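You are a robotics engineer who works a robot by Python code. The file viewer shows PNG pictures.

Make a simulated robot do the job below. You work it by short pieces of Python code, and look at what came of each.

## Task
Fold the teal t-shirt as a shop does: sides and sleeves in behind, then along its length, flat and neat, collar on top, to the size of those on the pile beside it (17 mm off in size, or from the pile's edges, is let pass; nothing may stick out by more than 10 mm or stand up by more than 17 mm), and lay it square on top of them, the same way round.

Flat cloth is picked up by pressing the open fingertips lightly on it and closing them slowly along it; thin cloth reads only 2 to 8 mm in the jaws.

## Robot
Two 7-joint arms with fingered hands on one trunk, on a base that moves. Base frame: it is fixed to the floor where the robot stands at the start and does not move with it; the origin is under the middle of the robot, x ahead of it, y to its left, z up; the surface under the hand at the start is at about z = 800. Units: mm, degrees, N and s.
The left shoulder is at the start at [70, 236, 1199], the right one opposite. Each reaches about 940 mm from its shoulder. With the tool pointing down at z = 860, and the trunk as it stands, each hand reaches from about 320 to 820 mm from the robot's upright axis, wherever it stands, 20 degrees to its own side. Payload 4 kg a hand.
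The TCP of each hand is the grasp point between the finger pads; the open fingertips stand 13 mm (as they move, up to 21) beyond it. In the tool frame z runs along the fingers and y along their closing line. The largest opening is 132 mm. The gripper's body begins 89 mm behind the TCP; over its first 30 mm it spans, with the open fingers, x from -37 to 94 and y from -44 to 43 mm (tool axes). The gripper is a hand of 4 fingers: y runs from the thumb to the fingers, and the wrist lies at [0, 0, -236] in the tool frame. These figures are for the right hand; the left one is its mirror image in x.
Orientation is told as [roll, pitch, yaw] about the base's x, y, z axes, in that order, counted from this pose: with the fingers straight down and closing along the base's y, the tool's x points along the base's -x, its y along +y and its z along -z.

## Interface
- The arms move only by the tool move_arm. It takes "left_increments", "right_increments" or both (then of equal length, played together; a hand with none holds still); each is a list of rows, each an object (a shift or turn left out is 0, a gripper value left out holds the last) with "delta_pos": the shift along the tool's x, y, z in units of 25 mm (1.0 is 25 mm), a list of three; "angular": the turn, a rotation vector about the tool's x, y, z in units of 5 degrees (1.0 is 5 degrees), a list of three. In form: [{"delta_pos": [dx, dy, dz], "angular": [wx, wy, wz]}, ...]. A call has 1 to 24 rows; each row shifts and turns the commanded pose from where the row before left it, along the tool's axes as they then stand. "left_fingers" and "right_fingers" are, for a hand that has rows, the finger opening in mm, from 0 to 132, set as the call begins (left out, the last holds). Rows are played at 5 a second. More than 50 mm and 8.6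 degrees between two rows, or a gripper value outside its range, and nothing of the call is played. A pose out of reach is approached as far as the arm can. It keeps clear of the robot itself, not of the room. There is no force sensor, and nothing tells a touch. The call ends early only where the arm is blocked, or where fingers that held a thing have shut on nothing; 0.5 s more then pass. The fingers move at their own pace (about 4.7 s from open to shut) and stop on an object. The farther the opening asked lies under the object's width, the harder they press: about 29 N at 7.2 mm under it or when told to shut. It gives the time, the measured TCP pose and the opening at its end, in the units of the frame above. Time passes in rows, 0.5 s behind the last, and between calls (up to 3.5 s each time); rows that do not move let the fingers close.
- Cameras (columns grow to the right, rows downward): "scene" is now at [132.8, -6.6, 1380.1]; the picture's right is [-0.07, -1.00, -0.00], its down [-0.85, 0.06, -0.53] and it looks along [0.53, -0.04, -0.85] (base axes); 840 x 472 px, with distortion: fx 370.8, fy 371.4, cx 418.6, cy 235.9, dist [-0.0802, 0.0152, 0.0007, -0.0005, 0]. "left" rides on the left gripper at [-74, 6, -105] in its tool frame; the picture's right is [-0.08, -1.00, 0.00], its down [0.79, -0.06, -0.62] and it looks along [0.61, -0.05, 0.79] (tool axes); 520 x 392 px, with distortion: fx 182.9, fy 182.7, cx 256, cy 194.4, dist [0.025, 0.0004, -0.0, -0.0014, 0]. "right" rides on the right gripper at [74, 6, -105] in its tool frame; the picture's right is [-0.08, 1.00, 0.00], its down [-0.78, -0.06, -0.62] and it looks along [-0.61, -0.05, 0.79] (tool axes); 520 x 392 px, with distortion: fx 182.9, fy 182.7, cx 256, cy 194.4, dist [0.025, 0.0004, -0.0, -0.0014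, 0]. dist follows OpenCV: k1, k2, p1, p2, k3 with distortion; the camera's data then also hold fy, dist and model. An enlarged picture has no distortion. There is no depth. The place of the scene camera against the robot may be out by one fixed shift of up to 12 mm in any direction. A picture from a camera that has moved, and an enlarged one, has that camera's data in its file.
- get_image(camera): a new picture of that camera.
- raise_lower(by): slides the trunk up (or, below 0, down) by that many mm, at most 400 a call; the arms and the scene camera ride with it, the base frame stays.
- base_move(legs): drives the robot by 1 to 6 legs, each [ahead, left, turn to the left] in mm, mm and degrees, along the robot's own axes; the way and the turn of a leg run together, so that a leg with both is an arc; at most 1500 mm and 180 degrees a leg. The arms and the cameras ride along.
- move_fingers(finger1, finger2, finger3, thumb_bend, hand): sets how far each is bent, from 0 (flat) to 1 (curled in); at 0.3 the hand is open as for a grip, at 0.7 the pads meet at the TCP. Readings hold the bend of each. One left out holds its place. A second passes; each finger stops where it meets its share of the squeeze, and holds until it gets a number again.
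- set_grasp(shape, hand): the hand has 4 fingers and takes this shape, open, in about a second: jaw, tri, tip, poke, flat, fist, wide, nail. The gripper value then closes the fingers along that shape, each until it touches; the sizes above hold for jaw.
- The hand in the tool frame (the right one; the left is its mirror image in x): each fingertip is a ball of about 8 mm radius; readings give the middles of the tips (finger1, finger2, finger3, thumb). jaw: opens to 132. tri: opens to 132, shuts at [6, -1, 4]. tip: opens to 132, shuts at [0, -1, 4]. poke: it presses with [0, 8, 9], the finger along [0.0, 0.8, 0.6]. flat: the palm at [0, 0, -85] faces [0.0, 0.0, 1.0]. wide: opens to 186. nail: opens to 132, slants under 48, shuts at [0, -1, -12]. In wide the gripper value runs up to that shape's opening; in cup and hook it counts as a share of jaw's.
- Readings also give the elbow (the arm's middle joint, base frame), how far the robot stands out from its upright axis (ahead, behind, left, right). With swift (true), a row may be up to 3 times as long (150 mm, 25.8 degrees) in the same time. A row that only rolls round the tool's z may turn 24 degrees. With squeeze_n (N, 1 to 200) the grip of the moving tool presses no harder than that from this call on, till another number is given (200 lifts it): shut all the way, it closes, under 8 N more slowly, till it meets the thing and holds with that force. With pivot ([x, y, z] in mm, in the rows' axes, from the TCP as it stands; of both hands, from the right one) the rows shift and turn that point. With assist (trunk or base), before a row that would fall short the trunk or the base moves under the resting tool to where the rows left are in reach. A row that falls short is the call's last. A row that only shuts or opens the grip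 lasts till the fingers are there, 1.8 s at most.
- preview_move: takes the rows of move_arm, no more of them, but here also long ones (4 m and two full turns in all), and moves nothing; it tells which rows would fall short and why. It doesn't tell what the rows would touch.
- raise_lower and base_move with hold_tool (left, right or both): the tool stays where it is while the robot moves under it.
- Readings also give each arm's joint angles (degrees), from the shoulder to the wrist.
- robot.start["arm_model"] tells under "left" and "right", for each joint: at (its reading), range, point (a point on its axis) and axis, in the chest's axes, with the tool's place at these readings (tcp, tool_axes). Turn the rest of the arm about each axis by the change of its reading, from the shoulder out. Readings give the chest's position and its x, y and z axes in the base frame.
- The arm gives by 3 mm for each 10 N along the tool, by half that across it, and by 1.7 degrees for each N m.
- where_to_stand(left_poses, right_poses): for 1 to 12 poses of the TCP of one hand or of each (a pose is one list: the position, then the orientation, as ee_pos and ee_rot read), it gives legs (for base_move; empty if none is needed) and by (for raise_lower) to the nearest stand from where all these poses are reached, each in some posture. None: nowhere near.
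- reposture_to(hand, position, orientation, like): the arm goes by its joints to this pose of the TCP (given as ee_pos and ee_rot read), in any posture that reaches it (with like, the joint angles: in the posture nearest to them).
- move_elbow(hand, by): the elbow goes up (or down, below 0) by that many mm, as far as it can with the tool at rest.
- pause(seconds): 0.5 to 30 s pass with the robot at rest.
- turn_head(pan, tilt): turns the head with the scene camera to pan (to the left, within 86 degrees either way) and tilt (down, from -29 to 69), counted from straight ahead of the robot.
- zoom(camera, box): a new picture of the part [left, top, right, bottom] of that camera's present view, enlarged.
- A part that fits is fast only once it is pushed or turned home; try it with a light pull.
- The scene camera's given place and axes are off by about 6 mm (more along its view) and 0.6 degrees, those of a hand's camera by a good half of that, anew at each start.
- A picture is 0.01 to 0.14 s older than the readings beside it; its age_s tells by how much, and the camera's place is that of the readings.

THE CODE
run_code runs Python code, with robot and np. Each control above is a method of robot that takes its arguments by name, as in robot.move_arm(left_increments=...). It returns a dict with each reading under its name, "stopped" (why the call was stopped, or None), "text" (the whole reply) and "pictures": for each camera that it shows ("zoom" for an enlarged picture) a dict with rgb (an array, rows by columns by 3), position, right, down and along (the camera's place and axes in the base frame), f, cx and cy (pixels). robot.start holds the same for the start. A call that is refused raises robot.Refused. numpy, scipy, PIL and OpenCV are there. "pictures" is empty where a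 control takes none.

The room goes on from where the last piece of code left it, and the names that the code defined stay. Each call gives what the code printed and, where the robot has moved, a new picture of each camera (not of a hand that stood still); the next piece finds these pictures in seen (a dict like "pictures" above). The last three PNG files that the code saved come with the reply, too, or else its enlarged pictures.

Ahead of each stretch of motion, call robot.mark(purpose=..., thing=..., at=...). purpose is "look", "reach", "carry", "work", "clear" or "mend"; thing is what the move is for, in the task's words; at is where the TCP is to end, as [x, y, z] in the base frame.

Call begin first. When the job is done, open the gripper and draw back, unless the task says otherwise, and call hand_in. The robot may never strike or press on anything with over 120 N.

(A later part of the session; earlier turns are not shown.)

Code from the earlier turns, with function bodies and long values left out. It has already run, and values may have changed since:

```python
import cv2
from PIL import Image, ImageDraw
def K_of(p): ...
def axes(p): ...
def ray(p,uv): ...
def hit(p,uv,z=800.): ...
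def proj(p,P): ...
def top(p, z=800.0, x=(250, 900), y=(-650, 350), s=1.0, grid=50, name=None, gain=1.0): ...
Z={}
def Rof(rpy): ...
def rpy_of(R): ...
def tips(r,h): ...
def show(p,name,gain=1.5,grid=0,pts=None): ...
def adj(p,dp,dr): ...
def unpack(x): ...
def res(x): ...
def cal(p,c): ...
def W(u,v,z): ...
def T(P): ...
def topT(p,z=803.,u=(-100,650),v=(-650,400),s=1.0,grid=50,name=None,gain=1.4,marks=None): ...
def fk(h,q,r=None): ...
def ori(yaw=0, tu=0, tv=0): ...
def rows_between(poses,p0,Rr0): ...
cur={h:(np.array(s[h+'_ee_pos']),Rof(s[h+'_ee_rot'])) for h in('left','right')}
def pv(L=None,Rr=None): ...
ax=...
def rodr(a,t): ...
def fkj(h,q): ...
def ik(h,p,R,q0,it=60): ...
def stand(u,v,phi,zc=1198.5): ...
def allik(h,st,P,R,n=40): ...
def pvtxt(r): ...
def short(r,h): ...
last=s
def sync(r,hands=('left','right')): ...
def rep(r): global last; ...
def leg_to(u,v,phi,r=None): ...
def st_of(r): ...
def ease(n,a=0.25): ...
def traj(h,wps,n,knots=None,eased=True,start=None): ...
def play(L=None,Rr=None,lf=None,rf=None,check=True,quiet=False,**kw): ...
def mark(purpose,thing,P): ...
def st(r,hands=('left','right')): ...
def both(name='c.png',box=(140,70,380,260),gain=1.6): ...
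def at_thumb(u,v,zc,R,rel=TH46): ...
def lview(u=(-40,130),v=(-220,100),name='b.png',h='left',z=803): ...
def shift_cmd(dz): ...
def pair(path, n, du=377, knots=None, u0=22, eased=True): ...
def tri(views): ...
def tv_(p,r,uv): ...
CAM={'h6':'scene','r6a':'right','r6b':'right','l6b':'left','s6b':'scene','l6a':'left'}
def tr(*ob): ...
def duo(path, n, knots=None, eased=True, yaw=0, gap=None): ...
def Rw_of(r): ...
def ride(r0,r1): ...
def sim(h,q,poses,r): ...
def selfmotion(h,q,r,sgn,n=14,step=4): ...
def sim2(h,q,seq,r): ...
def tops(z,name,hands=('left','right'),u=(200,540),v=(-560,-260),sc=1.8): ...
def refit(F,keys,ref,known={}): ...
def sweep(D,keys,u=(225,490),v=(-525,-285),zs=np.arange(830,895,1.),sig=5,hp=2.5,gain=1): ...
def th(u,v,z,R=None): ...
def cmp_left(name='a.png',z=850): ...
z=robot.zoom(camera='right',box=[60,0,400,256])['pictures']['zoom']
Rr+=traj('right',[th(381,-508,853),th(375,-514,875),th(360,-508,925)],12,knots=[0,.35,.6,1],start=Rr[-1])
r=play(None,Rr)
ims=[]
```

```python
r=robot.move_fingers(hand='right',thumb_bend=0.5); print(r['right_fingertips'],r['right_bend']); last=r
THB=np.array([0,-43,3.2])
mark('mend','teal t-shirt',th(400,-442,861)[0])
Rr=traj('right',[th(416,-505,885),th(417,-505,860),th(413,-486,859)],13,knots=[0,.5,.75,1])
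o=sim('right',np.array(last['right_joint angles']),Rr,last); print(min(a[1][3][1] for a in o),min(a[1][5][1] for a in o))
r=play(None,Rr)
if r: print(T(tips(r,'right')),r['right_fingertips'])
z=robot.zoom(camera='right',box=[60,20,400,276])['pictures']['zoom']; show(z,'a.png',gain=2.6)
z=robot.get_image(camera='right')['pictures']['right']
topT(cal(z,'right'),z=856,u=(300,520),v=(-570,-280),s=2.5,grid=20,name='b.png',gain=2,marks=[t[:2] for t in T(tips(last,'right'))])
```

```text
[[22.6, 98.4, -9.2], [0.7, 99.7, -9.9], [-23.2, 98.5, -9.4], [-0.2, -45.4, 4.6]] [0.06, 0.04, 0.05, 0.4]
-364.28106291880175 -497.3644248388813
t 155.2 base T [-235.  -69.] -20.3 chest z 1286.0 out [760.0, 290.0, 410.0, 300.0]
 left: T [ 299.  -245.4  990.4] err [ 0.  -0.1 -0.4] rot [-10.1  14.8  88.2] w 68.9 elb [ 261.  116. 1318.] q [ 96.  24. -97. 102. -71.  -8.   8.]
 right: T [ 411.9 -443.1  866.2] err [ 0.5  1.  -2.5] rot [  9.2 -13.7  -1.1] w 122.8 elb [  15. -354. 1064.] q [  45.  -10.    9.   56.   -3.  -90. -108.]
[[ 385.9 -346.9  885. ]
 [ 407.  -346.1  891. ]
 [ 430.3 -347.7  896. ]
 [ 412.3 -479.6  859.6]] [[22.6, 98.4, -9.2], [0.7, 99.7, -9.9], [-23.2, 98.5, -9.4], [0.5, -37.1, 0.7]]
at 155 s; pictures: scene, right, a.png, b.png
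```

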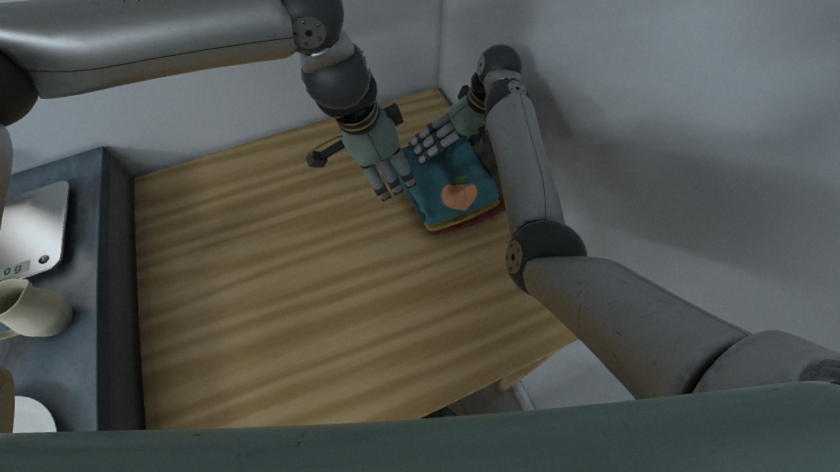

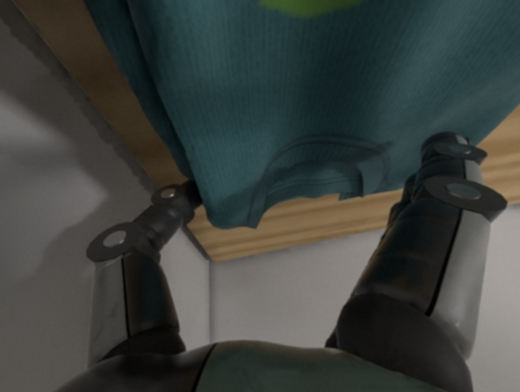

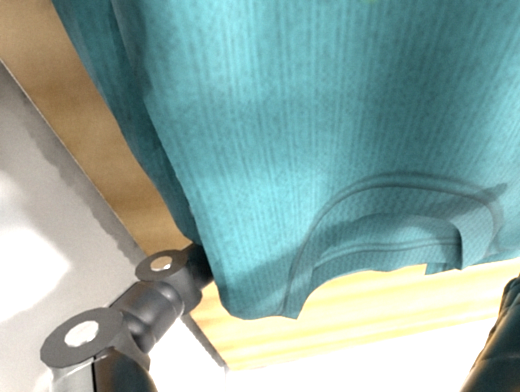

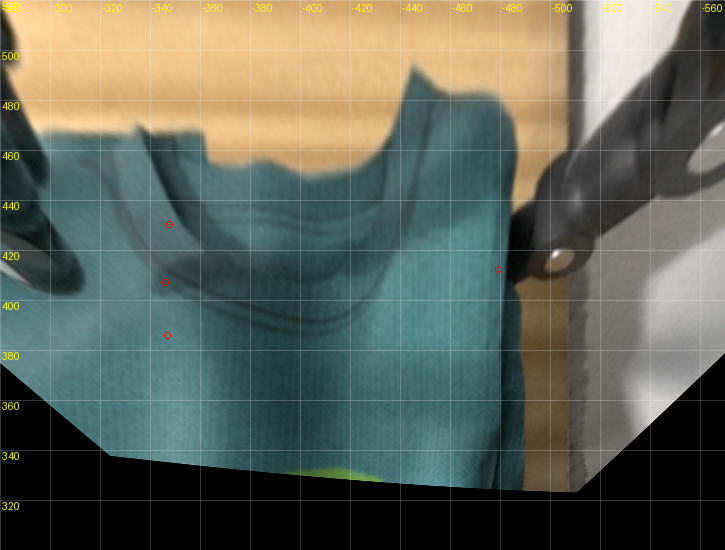

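```python
import inspect
both('c.png')
p=robot.zoom(camera='scene',box=[380,150,530,290])['pictures']['zoom']; show(p,'s.png',1.6)
tops(858,'t.png')
rep(last); st(last,('right',)); print(T(tips(last,'right')))
```

```text
t 155.2 base T [-235.  -69.] -20.3 chest z 1286.0 out [760.0, 290.0, 410.0, 300.0]
 left: T [ 299.  -245.4  990.4] err [ 0.  -0.1 -0.4] rot [-10.1  14.8  88.2] w 68.9 elb [ 261.  116. 1318.] q [ 96.  24. -97. 102. -71.  -8.   8.]
 right: T [ 411.9 -443.1  866.2] err [ 0.5  1.  -2.5] rot [  9.2 -13.7  -1.1] w 122.8 elb [  15. -354. 1064.] q [  45.  -10.    9.   56.   -3.  -90. -108.]
  right cmd z 868.7 err [ 0.5  1.  -2.5] tipz [877.  883.  888.  851.6] rel [ 98.4  -9.2  99.7  -9.9  98.5  -9.4 -37.1   0.7] bend [0.06, 0.04, 0.05, 0.46] w 122.8 rot [  9.2 -13.7  -1.1]
[[ 385.9 -346.9  885. ]
 [ 407.  -346.1  891. ]
 [ 430.3 -347.7  896. ]
 [ 412.3 -479.6  859.6]]
at 155 s; pictures: s.png, tmp.png, t.png
```

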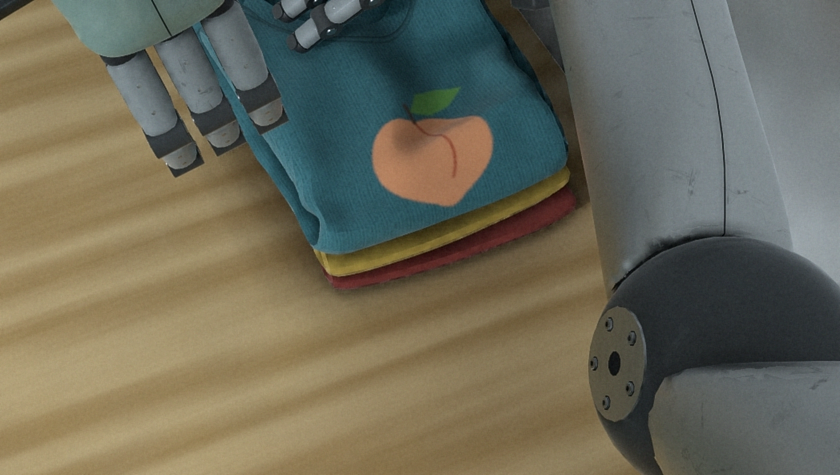

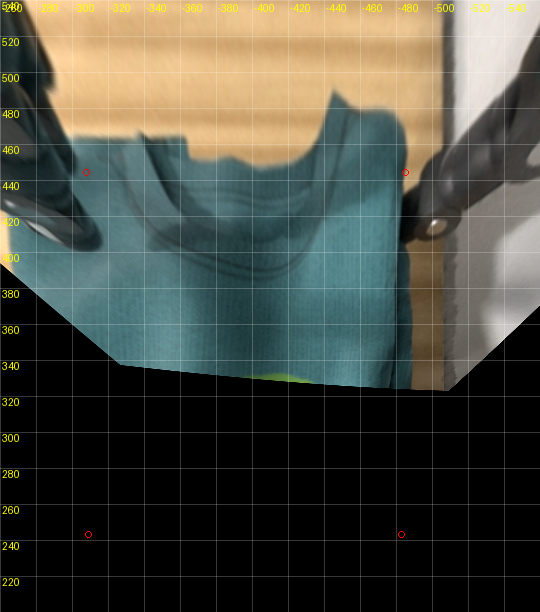

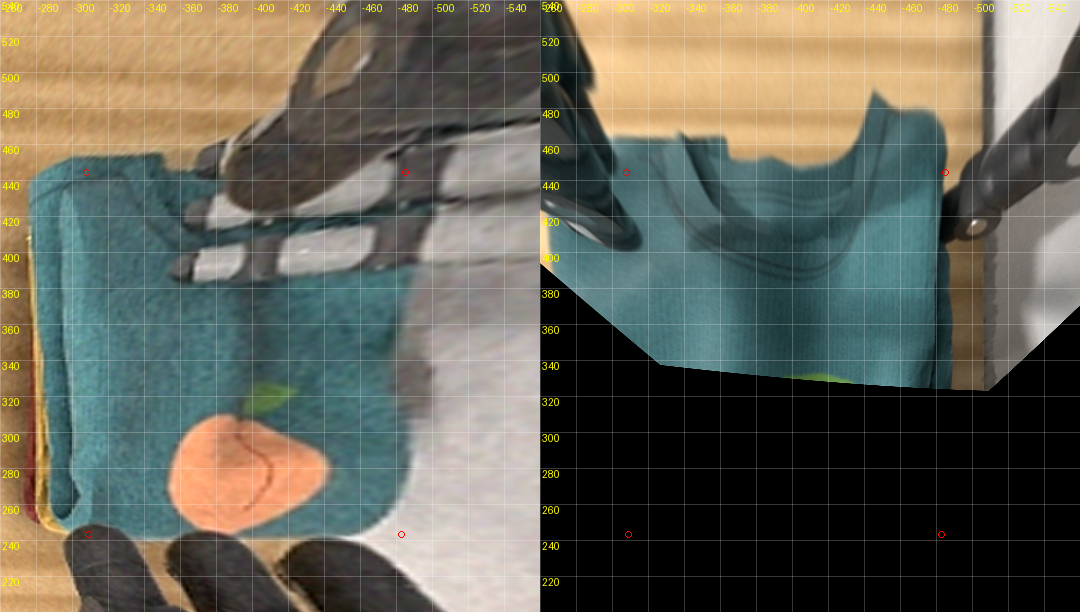

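View /workspace/c.png

```text
The path /workspace/c.png does not exist. Please provide a valid path.
```

```python
import os; print(os.getcwd())
both('c.png')
print(list(Z.keys()))
```

```text
/workdir/runs/start0
['pile_s', 'pile_r', 'hem_l', 'collar', 'lh', 'rh', 'shirt_s', 'slv_r', 'tab_l', 'base', 'cnt', 's1_shirt', 's1_pile', 'r1_shirt', 'r1_pile', 'l1_hem', 'r2_pile', 'lay1', 'lay1a', 'lay1b', 'box2', 'h6', 'r6a', 'r6b', 'l6b', 's6b', 'l6a', 'w7', 'p7', 's8', 'l8', 'r8', 'l9', 'r9', 's9', 'l10', 'r10', 's10', 'l10b', 'r10b', 's11', 'l11', 'r11', 'r12', 'l12', 's12', 'r12z']
at 155 s; pictures: c.png
```

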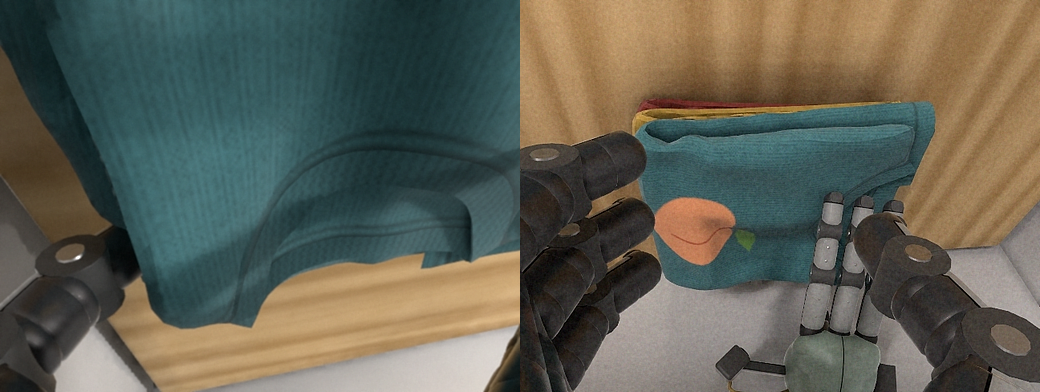

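```python
THB=np.array([0.5,-37.,0.7])
print(T(cur['right'][0]+cur['right'][1]@THB))
Z['l13']=robot.zoom(camera='left',box=[185,105,345,225])['pictures']['zoom']; CAM['l13']='left'
e=th(406,-458,861.5)
mark('mend','teal t-shirt',e[0])
r=play(Rr=traj('right',[e],6))
st(r,('right',)); print(T(tips(r,'right'))[3])
both('c.png')
def cmp2(k,name='a.png',z=850):
    p=robot.zoom(camera='left',box=[185,105,345,225])['pictures']['zoom']
    ims=[]
    for q in(Z[k],p):
        topT(cal(q,'left'),z=z,u=(215,500),v=(-530,-260),s=2.0,grid=20,name='tmp.png',gain=2); ims.append(np.array(Image.open('tmp.png')))
    Image.fromarray(np.hstack(ims)).save(name)
    os.remove('tmp.png')
cmp2('l13')
```

```text
[ 411.8 -480.5  862.2]
t 156.8 base T [-235.  -69.] -20.3 chest z 1286.0 out [750.0, 290.0, 410.0, 300.0]
 left: T [ 299.  -245.3  990.4] err [ 0.   0.  -0.4] rot [-10.1  14.8  88.2] w 68.9 elb [ 261.  116. 1318.] q [ 96.  24. -97. 102. -71.  -8.   8.]
 right: T [ 406.8 -420.9  866.9] err [ 1.2  0.7 -1.1] rot [  9.2 -13.8  -1. ] w 122.8 elb [   8. -341. 1054.] q [  42.  -11.    7.   60.   -3.  -91. -106.]
  right cmd z 868.0 err [ 1.2  0.7 -1.1] tipz [877.6 883.7 888.7 852.3] rel [ 98.4  -9.2  99.7  -9.9  98.5  -9.4 -37.1   0.7] bend [0.06, 0.04, 0.05, 0.46] w 122.8 rot [  9.2 -13.8  -1. ]
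[ 407.2 -457.4  860.3]
at 157 s; pictures: scene, right, c.png, a.png
```

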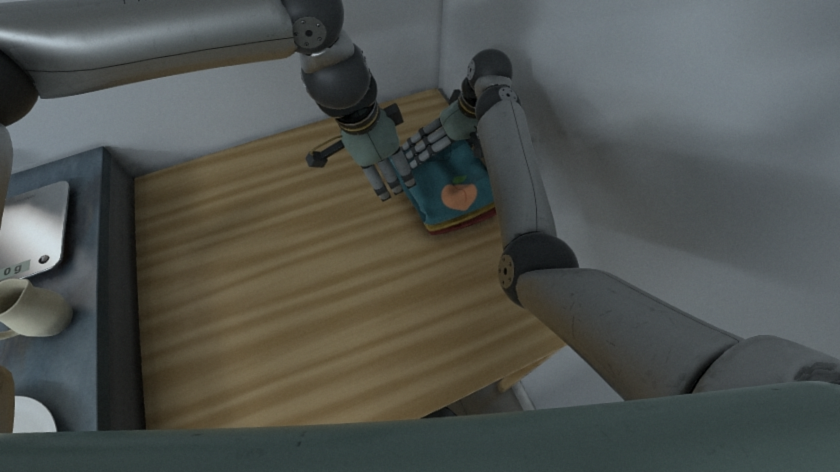

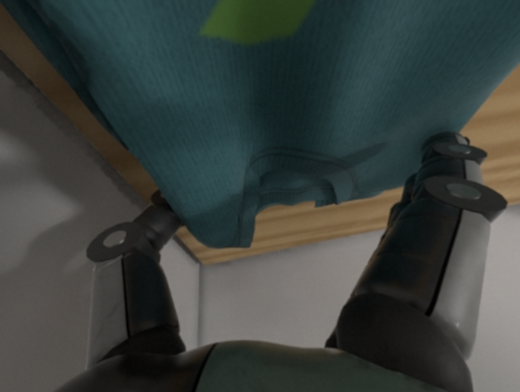

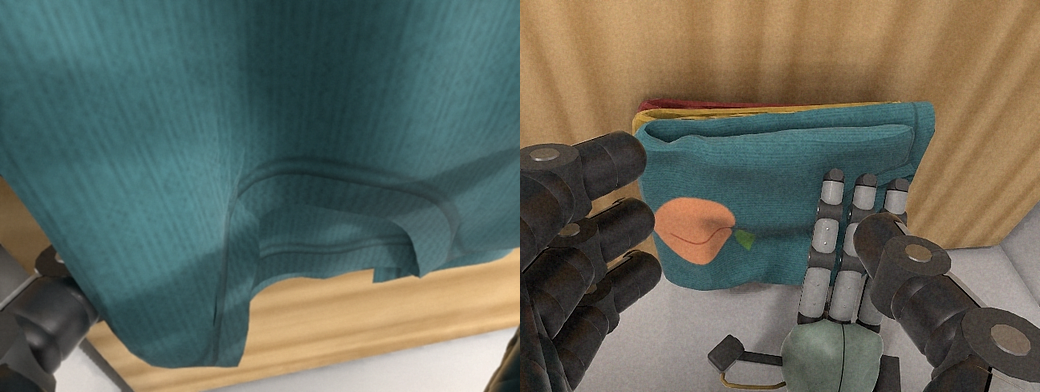

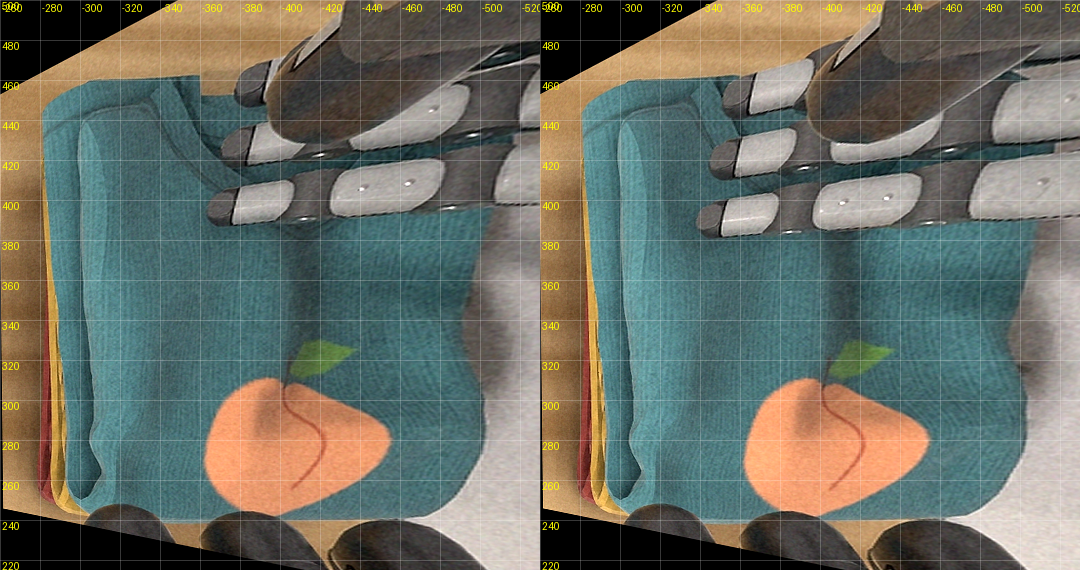

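```python
p=robot.zoom(camera='right',box=[0,20,240,260])['pictures']['zoom']; show(p,'a.png',2.5)
p=robot.get_image(camera='right')['pictures']['right']
topT(cal(p,'right'),z=852,u=(300,500),v=(-530,-380),s=4,grid=10,name='b.png',gain=2.5)
```

```text
at 157 s; pictures: a.png, b.png
```

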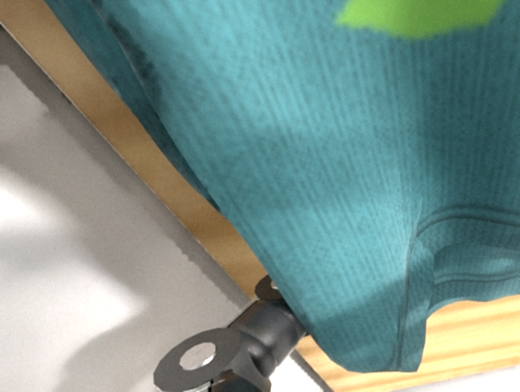

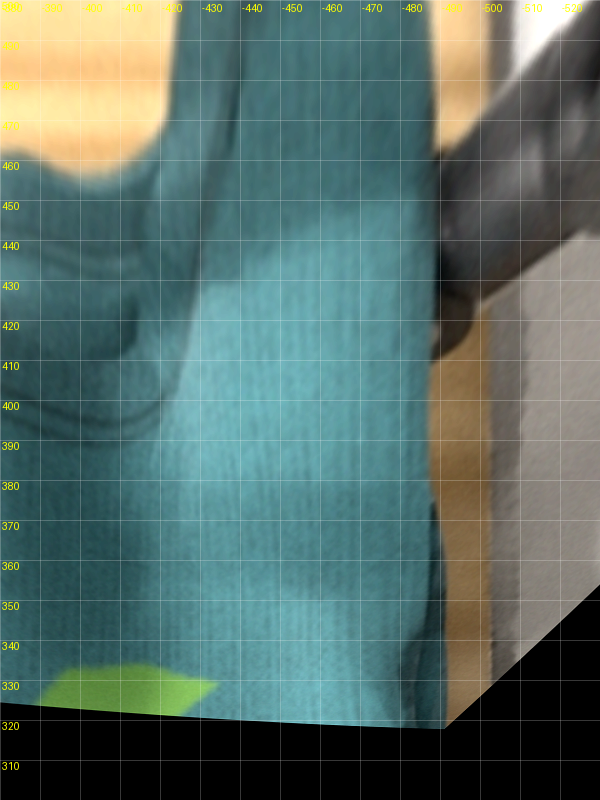

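```python
e=th(399,-441,861)
mark('mend','teal t-shirt',e[0])
r=play(Rr=traj('right',[e],5))
st(r,('right',)); print(T(tips(r,'right'))[3])
p=robot.zoom(camera='right',box=[0,20,300,300])['pictures']['zoom']; show(p,'b.png',2.5)
cmp2('l13')
```

```text
t 158.3 base T [-235.  -69.] -20.3 chest z 1286.0 out [740.0, 290.0, 410.0, 300.0]
 left: T [ 299.  -245.4  990.4] err [ 0.  -0.1 -0.4] rot [-10.1  14.8  88.2] w 68.9 elb [ 261.  116. 1318.] q [ 96.  24. -97. 102. -71.  -8.   8.]
 right: T [ 398.7 -404.   866.1] err [ 0.1  0.6 -1.4] rot [  9.2 -13.8  -1. ] w 122.8 elb [  -1. -330. 1043.] q [  39.  -12.    5.   64.   -3.  -93. -105.]
  right cmd z 867.5 err [ 0.1  0.6 -1.4] tipz [876.8 882.9 887.9 851.5] rel [ 98.4  -9.2  99.7  -9.9  98.5  -9.4 -37.1   0.7] bend [0.06, 0.04, 0.05, 0.46] w 122.8 rot [  9.2 -13.8  -1. ]
[ 399.2 -440.5  859.5]
at 158 s; pictures: scene, right, b.png, a.png
```

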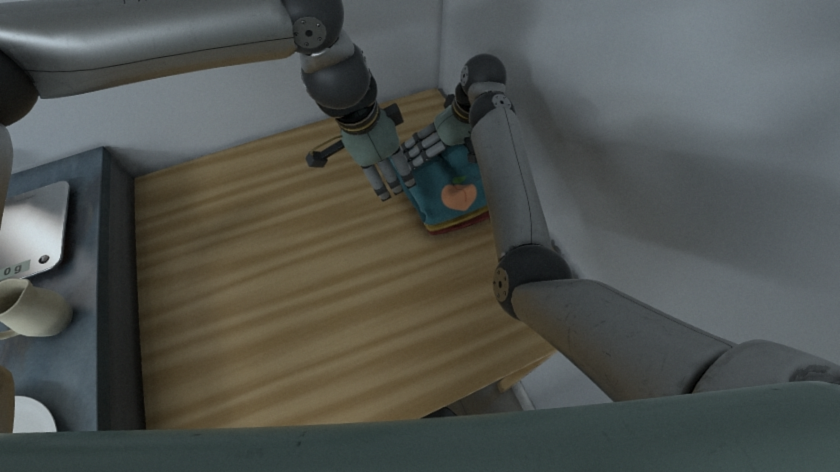

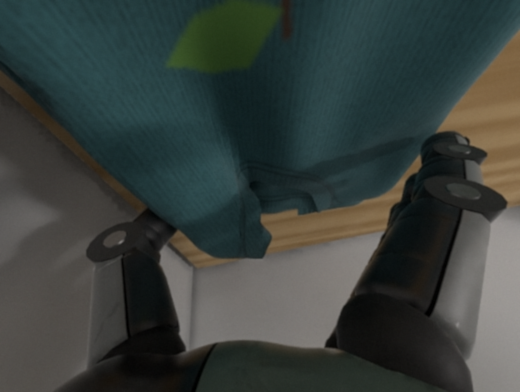

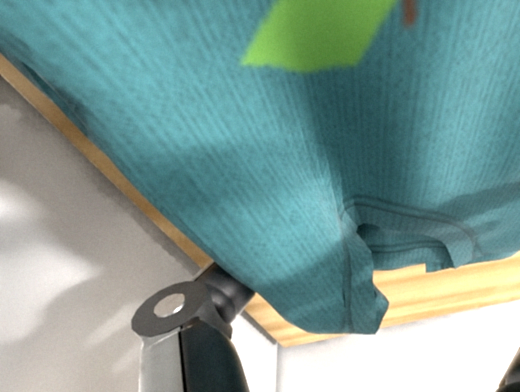

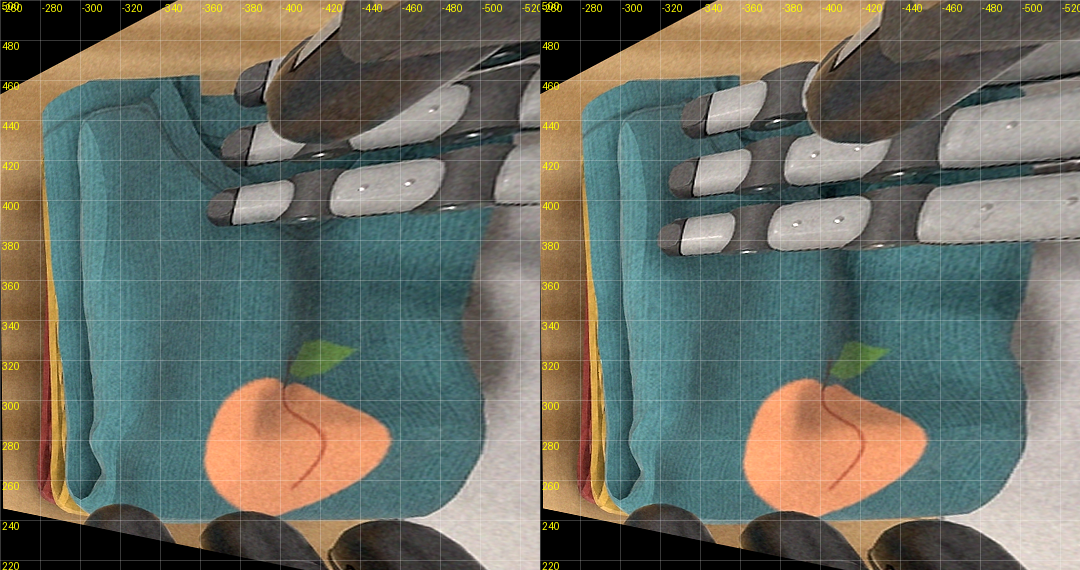

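```python
w=[th(400,-444,871),th(404,-470,875),th(408,-500,872)]
mark('mend','teal t-shirt',w[-1][0])
tj=traj('right',w,9,knots=[0,1,2,3])
r=play(Rr=tj)
st(r,('right',)); print(T(tips(r,'right'))[3])
p=robot.get_image(camera='right')['pictures']['right']; Z['r14']=p; CAM['r14']='right'
topT(cal(p,'right'),z=852,u=(300,500),v=(-530,-300),s=3.5,grid=10,name='b.png',gain=2.2)
cmp2('l13')
```

```text
t 160.6 base T [-235.  -69.] -20.3 chest z 1286.0 out [770.0, 290.0, 410.0, 300.0]
 left: T [ 298.9 -245.5  990.4] err [-0.1 -0.1 -0.4] rot [-10.1  14.8  88.2] w 68.9 elb [ 261.  116. 1318.] q [ 96.  24. -97. 102. -71.  -8.   8.]
 right: T [ 408.2 -463.4  876.8] err [ 0.6  0.1 -1.7] rot [  9.3 -13.8  -1. ] w 122.8 elb [  17. -363. 1068.] q [  46.   -9.   11.   56.   -5.  -92. -108.]
  right cmd z 878.5 err [ 0.6  0.1 -1.7] tipz [887.7 893.8 898.8 862.2] rel [ 98.4  -9.2  99.7  -9.9  98.5  -9.4 -37.1   0.7] bend [0.06, 0.04, 0.05, 0.46] w 122.8 rot [  9.3 -13.8  -1. ]
[ 408.7 -499.9  870.2]
at 161 s; pictures: scene, right, b.png, a.png
```

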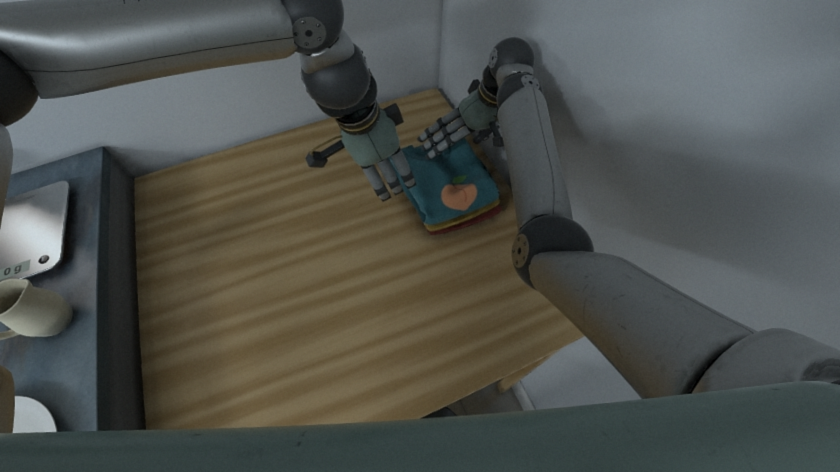

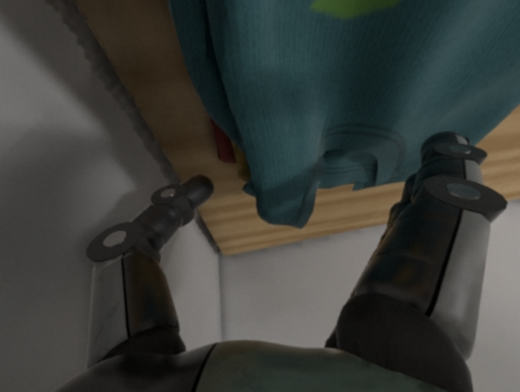

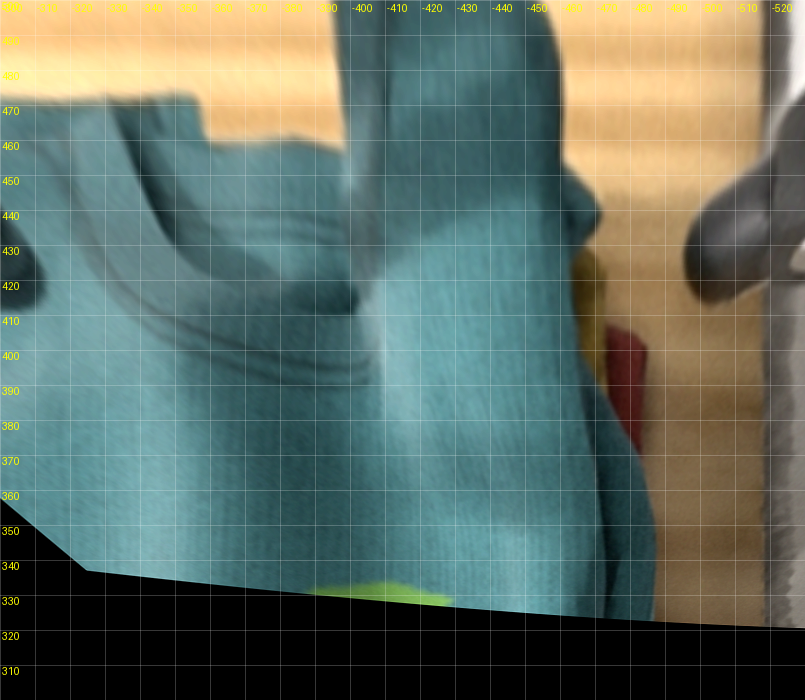

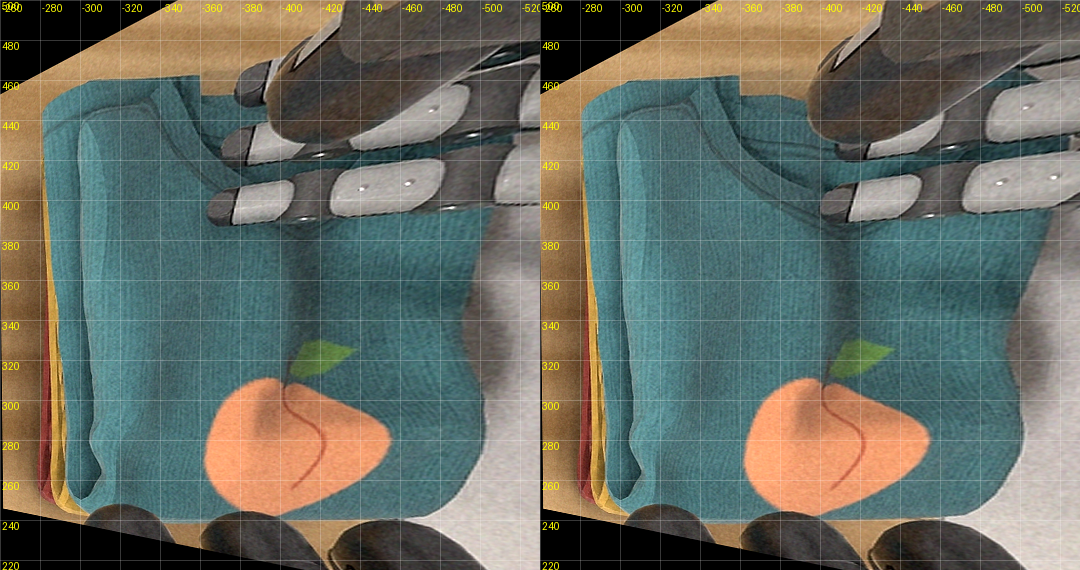

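```python
p=robot.zoom(camera='scene',box=[390,120,530,245])['pictures']['zoom']; Z['s14']=p; CAM['s14']='scene'; show(p,'s.png',2.0)
p=robot.zoom(camera='right',box=[160,60,400,260])['pictures']['zoom']; Z['r14z']=p; CAM['r14z']='right'; show(p,'b.png',2.2,grid=50)
p=robot.zoom(camera='left',box=[240,130,360,240])['pictures']['zoom']; Z['l14']=p; CAM['l14']='left'; show(p,'a.png',2.0,grid=50)
```

```text
at 161 s; pictures: s.png, b.png, a.png
```

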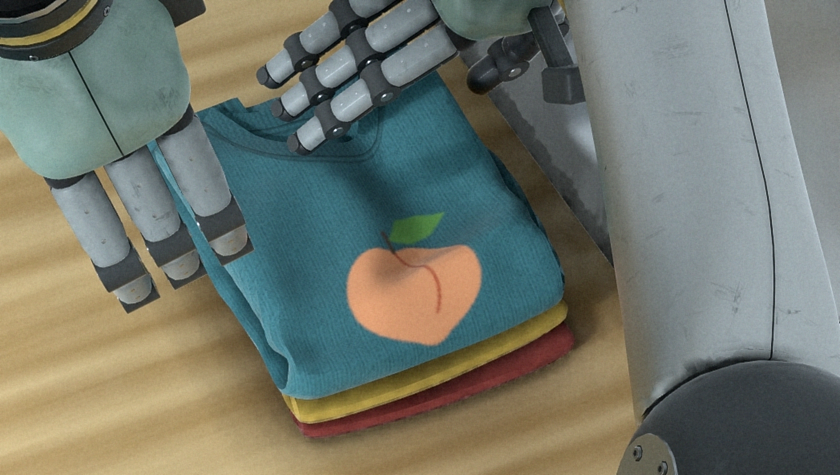

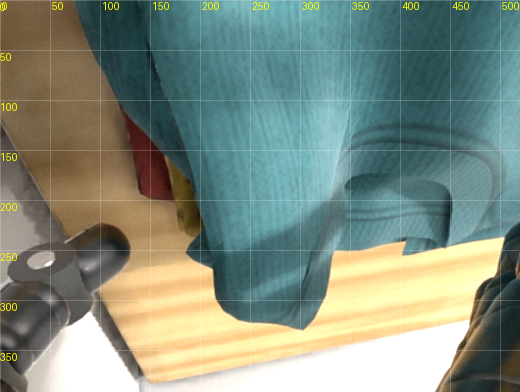

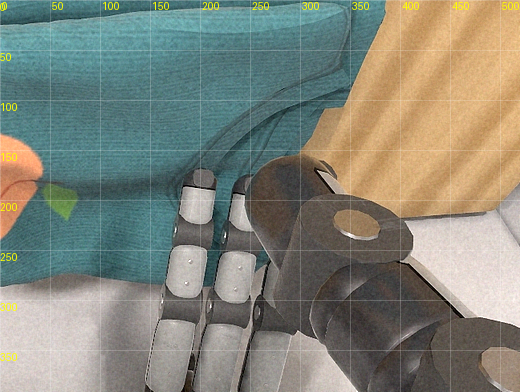

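```python
print(tr(('r14z',(222,312)),('s14',(437,70))))
D={'s':cal(Z['s14'],'scene'),'r':cal(Z['r14'],'right'),'l':cal(robot.zoom(camera='left',box=[185,105,345,235])['pictures']['zoom'],'left')}
import matplotlib
matplotlib.use('Agg')
import matplotlib.pyplot as plt
fig,ax=plt.subplots(1,3,figsize=(15,6))
for a,k in zip(ax,[('s','r'),('s','l'),('l','r')]):
    z,s=sweep(D,k,zs=np.arange(835,915,1.))
    im=a.imshow(np.where(s>0.3,z,np.nan),extent=[-285,-525,225,490],cmap='turbo',vmin=845,vmax=905); a.set_title(str(k))
plt.colorbar(im); plt.tight_layout(); plt.savefig('a.png',dpi=80)
```

```text
(array([ 392.9, -461. ,  905.3]), [7.7, 7.7])
Traceback (most recent call last):
  File "code95", line 3, in <module>
    import matplotlib
ModuleNotFoundError: No module named 'matplotlib'
at 161 s; pictures: 378_zoom.png
```

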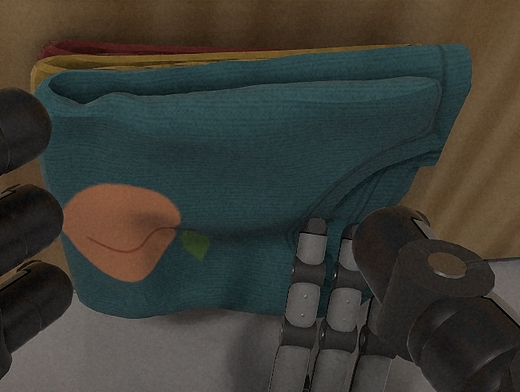

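```python
def hmap(D,pairs,name='a.png',zs=np.arange(835,915,1.),lo=845,hi=905,thr=0.3):
    ims=[]
    out=[]
    for k in pairs:
        z,s=sweep(D,k,zs=zs); out.append((z,s))
        c=cv2.applyColorMap(np.clip((z-lo)/(hi-lo)*255,0,255).astype(np.uint8),cv2.COLORMAP_TURBO)[...,::-1].copy()
        c[s<thr]=0
        I=Image.fromarray(c); d=ImageDraw.Draw(I)
        for uu in range(240,481,20):
            d.text((0,(490-uu)*2-5),str(uu),fill=(255,255,255))
            for vv in range(-300,-501,-20):
                i=(490-uu)*2;j=(-285-vv)*2
                if s[i,j]>thr: d.text((j-8,i-5),'%d'%(z[i,j]-800),fill=(0,0,0))
        for vv in range(-300,-501,-20): d.text(((-285-vv)*2-10,0),str(vv),fill=(255,255,255))
        ims.append(np.array(I))
    Image.fromarray(np.hstack(ims)).save(name)
    return out
o=hmap(D,[('s','r'),('s','l'),('l','r')])
```

```text
at 161 s; pictures: a.png
```

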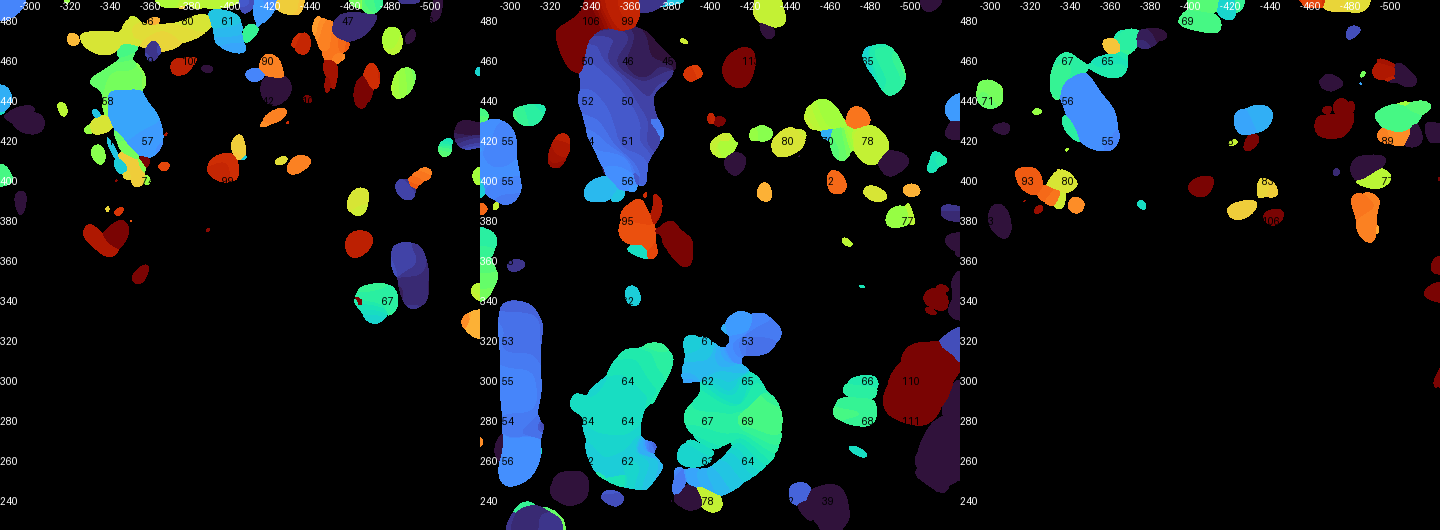

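```python
def hitv(p,uv,v):
    r=ray(p,uv); o=np.array(p['position'],float)
    oT=T(o); rT=T(o+r)-oT
    t=(v-oT[1])/rT[:,1]
    return (oT+rT*t[:,None]).round(1)
ps=cal(Z['s14'],'scene'); pr=cal(Z['r14z'],'right')
print('cams',T(ps['position']),T(pr['position']), T(D['l']['position']))
for v in (-455,-462,-470):
    print(v,hitv(ps,[(437,70),(455,97),(475,125),(490,150),(510,185),(535,215),(562,265)],v).tolist())
for z in (860,875,890,905):
    print(z,T(hit(pr,[(215,300),(222,312),(303,328),(325,290),(205,220),(190,150),(165,60)],z)).round().tolist())
pl=D['l']
for v in (-445,-455,-465):
    print(v,hitv(pl,[(100,317),(160,313),(210,308),(250,312),(275,317)],v).tolist())
```

```text
cams [-119.4 -114.  1471.6] [ 313.7 -471.1  958.9] [ 283.1 -146.1 1072.2]
-455 [[386.5, -455.0, 903.0], [364.3, -455.0, 901.9], [340.5, -455.0, 901.9], [322.4, -455.0, 899.5], [298.4, -455.0, 895.3], [272.0, -455.0, 898.4], [240.7, -455.0, 891.3]]
-462 [[396.9, -462.0, 891.3], [374.2, -462.0, 890.2], [350.0, -462.0, 890.2], [331.5, -462.0, 887.7], [307.0, -462.0, 883.4], [280.0, -462.0, 886.6], [248.1, -462.0, 879.4]]
-470 [[408.8, -470.0, 878.0], [385.5, -470.0, 876.8], [360.8, -470.0, 876.8], [341.8, -470.0, 874.3], [316.8, -470.0, 869.9], [289.2, -470.0, 873.2], [256.5, -470.0, 865.8]]
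860 [[471.0, -462.0, 860.0], [484.0, -459.0, 860.0], [522.0, -408.0, 860.0], [481.0, -401.0, 860.0], [413.0, -462.0, 860.0], [381.0, -465.0, 860.0], [354.0, -468.0, 860.0]]
875 [[447.0, -463.0, 875.0], [458.0, -461.0, 875.0], [491.0, -417.0, 875.0], [456.0, -412.0, 875.0], [398.0, -464.0, 875.0], [371.0, -466.0, 875.0], [348.0, -469.0, 875.0]]
890 [[423.0, -465.0, 890.0], [432.0, -462.0, 890.0], [459.0, -427.0, 890.0], [430.0, -422.0, 890.0], [383.0, -465.0, 890.0], [361.0, -467.0, 890.0], [342.0, -469.0, 890.0]]
905 [[399.0, -466.0, 905.0], [407.0, -464.0, 905.0], [427.0, -437.0, 905.0], [405.0, -433.0, 905.0], [368.0, -466.0, 905.0], [350.0, -468.0, 905.0], [336.0, -470.0, 905.0]]
-445 [[258.5, -445.0, 882.3], [295.5, -445.0, 883.1], [327.6, -445.0, 882.6], [352.9, -445.0, 888.2], [368.3, -445.0, 893.6]]
-455 [[257.6, -455.0, 875.9], [295.9, -455.0, 876.8], [329.0, -455.0, 876.2], [355.2, -455.0, 882.0], [371.2, -455.0, 887.6]]
-465 [[256.8, -465.0, 869.5], [296.4, -465.0, 870.4], [330.5, -465.0, 869.9], [357.5, -465.0, 875.9], [374.0, -465.0, 881.6]]
at 161 s; pictures: none, as the robot has not moved
```

```python
w=[th(358,-504,865),th(349,-490,861.5),th(347,-459,861)]
tj=traj('right',w,11,knots=[0,1.3,2,3.2])
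q=np.array(last['right_joint angles'],float)
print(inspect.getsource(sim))
out=sim('right',q,tj,last)
print(type(out), out if not isinstance(out,(list,tuple)) else len(out))
```

```text
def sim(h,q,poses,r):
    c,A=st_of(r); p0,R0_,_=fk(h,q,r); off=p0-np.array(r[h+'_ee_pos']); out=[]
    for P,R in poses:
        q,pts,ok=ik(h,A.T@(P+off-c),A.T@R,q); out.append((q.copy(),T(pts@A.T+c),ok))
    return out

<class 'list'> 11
at 161 s; pictures: none, as the robot has not moved
```

```python
for qq,pts,ok in out: print(ok,pts[3].round(),pts[5].round())
if min(o_[1][3][1] for o_ in out)>-460 and min(o_[1][5][1] for o_ in out)>-508:
    mark('mend','teal t-shirt',w[-1][0])
    r=play(Rr=tj)
    st(r,('right',)); print(T(tips(r,'right'))[3])
    cmp2('l13')
```

```text
True [  14. -361. 1061.] [ 343. -500. 1107.]
True [   5. -357. 1050.] [ 329. -501. 1105.]
True [  -5. -351. 1039.] [ 315. -503. 1103.]
True [ -13. -347. 1031.] [ 303. -503. 1101.]
True [ -18. -344. 1026.] [ 296. -502. 1099.]
True [ -24. -338. 1021.] [ 291. -495. 1097.]
True [ -27. -333. 1018.] [ 289. -486. 1097.]
True [ -30. -329. 1015.] [ 288. -477. 1096.]
True [ -32. -325. 1013.] [ 287. -468. 1096.]
True [ -34. -321. 1012.] [ 287. -461. 1096.]
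True [ -34. -320. 1011.] [ 287. -458. 1096.]
t 163.2 base T [-235.  -69.] -20.3 chest z 1286.0 out [700.0, 290.0, 410.0, 300.0]
 left: T [ 298.9 -245.5  990.4] err [-0.1 -0.1 -0.4] rot [-10.1  14.8  88.2] w 68.9 elb [ 261.  116. 1318.] q [ 96.  24. -97. 102. -71.  -8.   8.]
 right: T [ 347.2 -421.9  865.9] err [ 0.6  0.7 -1.6] rot [  9.2 -13.8  -1. ] w 122.3 elb [ -35. -321. 1012.] q [  32.  -12.    8.   78.   -7.  -99. -106.]
  right cmd z 867.5 err [ 0.6  0.7 -1.6] tipz [876.6 882.7 887.7 851.3] rel [ 98.4  -9.2  99.7  -9.9  98.5  -9.4 -36.4   0.8] bend [0.06, 0.04, 0.05, 0.49] w 122.3 rot [  9.2 -13.8  -1. ]
[ 347.4 -457.7  859.3]
at 163 s; pictures: scene, right, a.png
```

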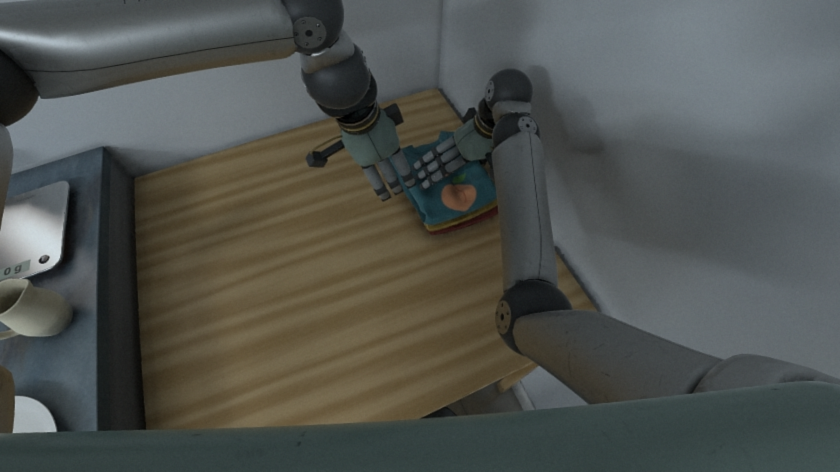

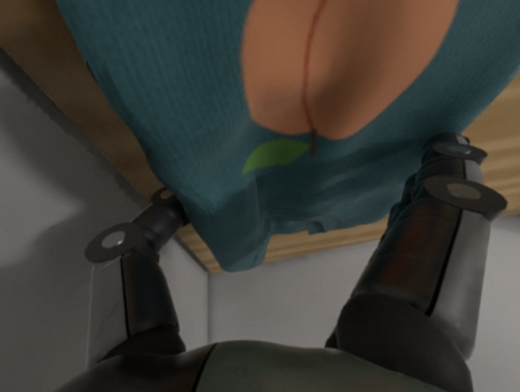

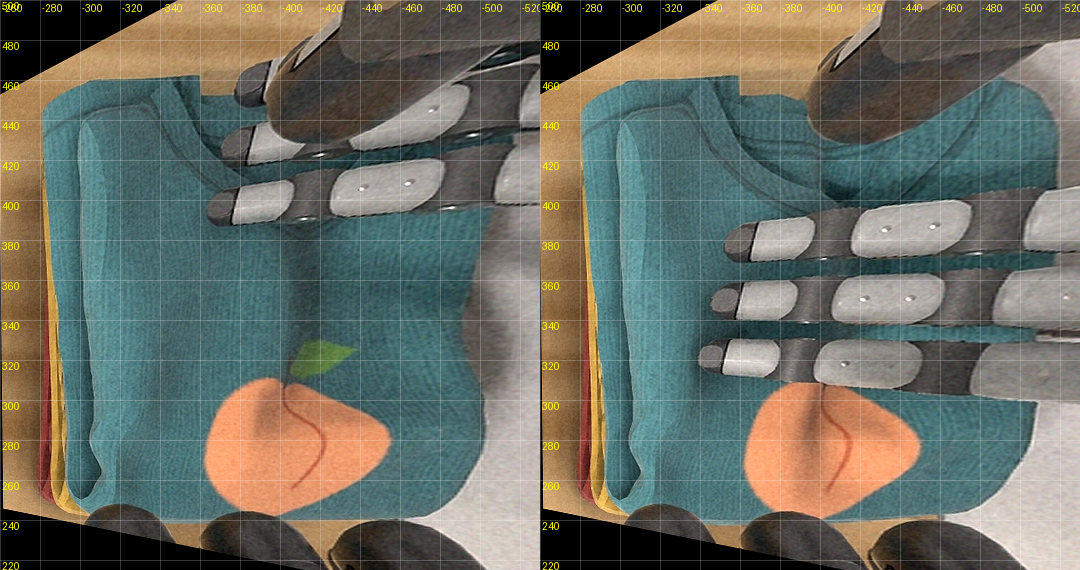

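```python
w=[th(347,-462,869),th(348,-480,872),th(352,-505,876)]
mark('mend','teal t-shirt',w[-1][0])
tj=traj('right',w,8,knots=[0,1,2,3])
r=play(Rr=tj)
st(r,('right',)); print(T(tips(r,'right'))[3])
p=robot.get_image(camera='right')['pictures']['right']; Z['r15']=p; CAM['r15']='right'
topT(cal(p,'right'),z=852,u=(240,500),v=(-530,-300),s=3,grid=10,name='b.png',gain=2.2)
p=robot.zoom(camera='scene',box=[390,120,530,245])['pictures']['zoom']; Z['s15']=p; CAM['s15']='scene'; show(p,'s.png',2.0)
cmp2('l13')
```

```text
t 165.1 base T [-235.  -69.] -20.3 chest z 1286.0 out [720.0, 290.0, 410.0, 300.0]
 left: T [ 298.9 -245.6  990.4] err [-0.  -0.3 -0.4] rot [-10.1  14.8  88.2] w 68.9 elb [ 261.  116. 1318.] q [ 96.  24. -97. 102. -71.  -8.   8.]
 right: T [ 352.4 -468.3  880.7] err [ 0.8  0.3 -1.8] rot [  9.3 -13.7  -1. ] w 122.4 elb [ -19. -344. 1028.] q [  36.  -10.   13.   74.   -9. -100. -108.]
  right cmd z 882.5 err [ 0.8  0.3 -1.8] tipz [891.6 897.7 902.7 866. ] rel [ 98.4  -9.2  99.7  -9.9  98.5  -9.4 -36.4   0.8] bend [0.06, 0.04, 0.05, 0.46] w 122.4 rot [  9.3 -13.7  -1. ]
[ 352.6 -504.1  874. ]
at 165 s; pictures: scene, right, b.png, s.png, a.png
```

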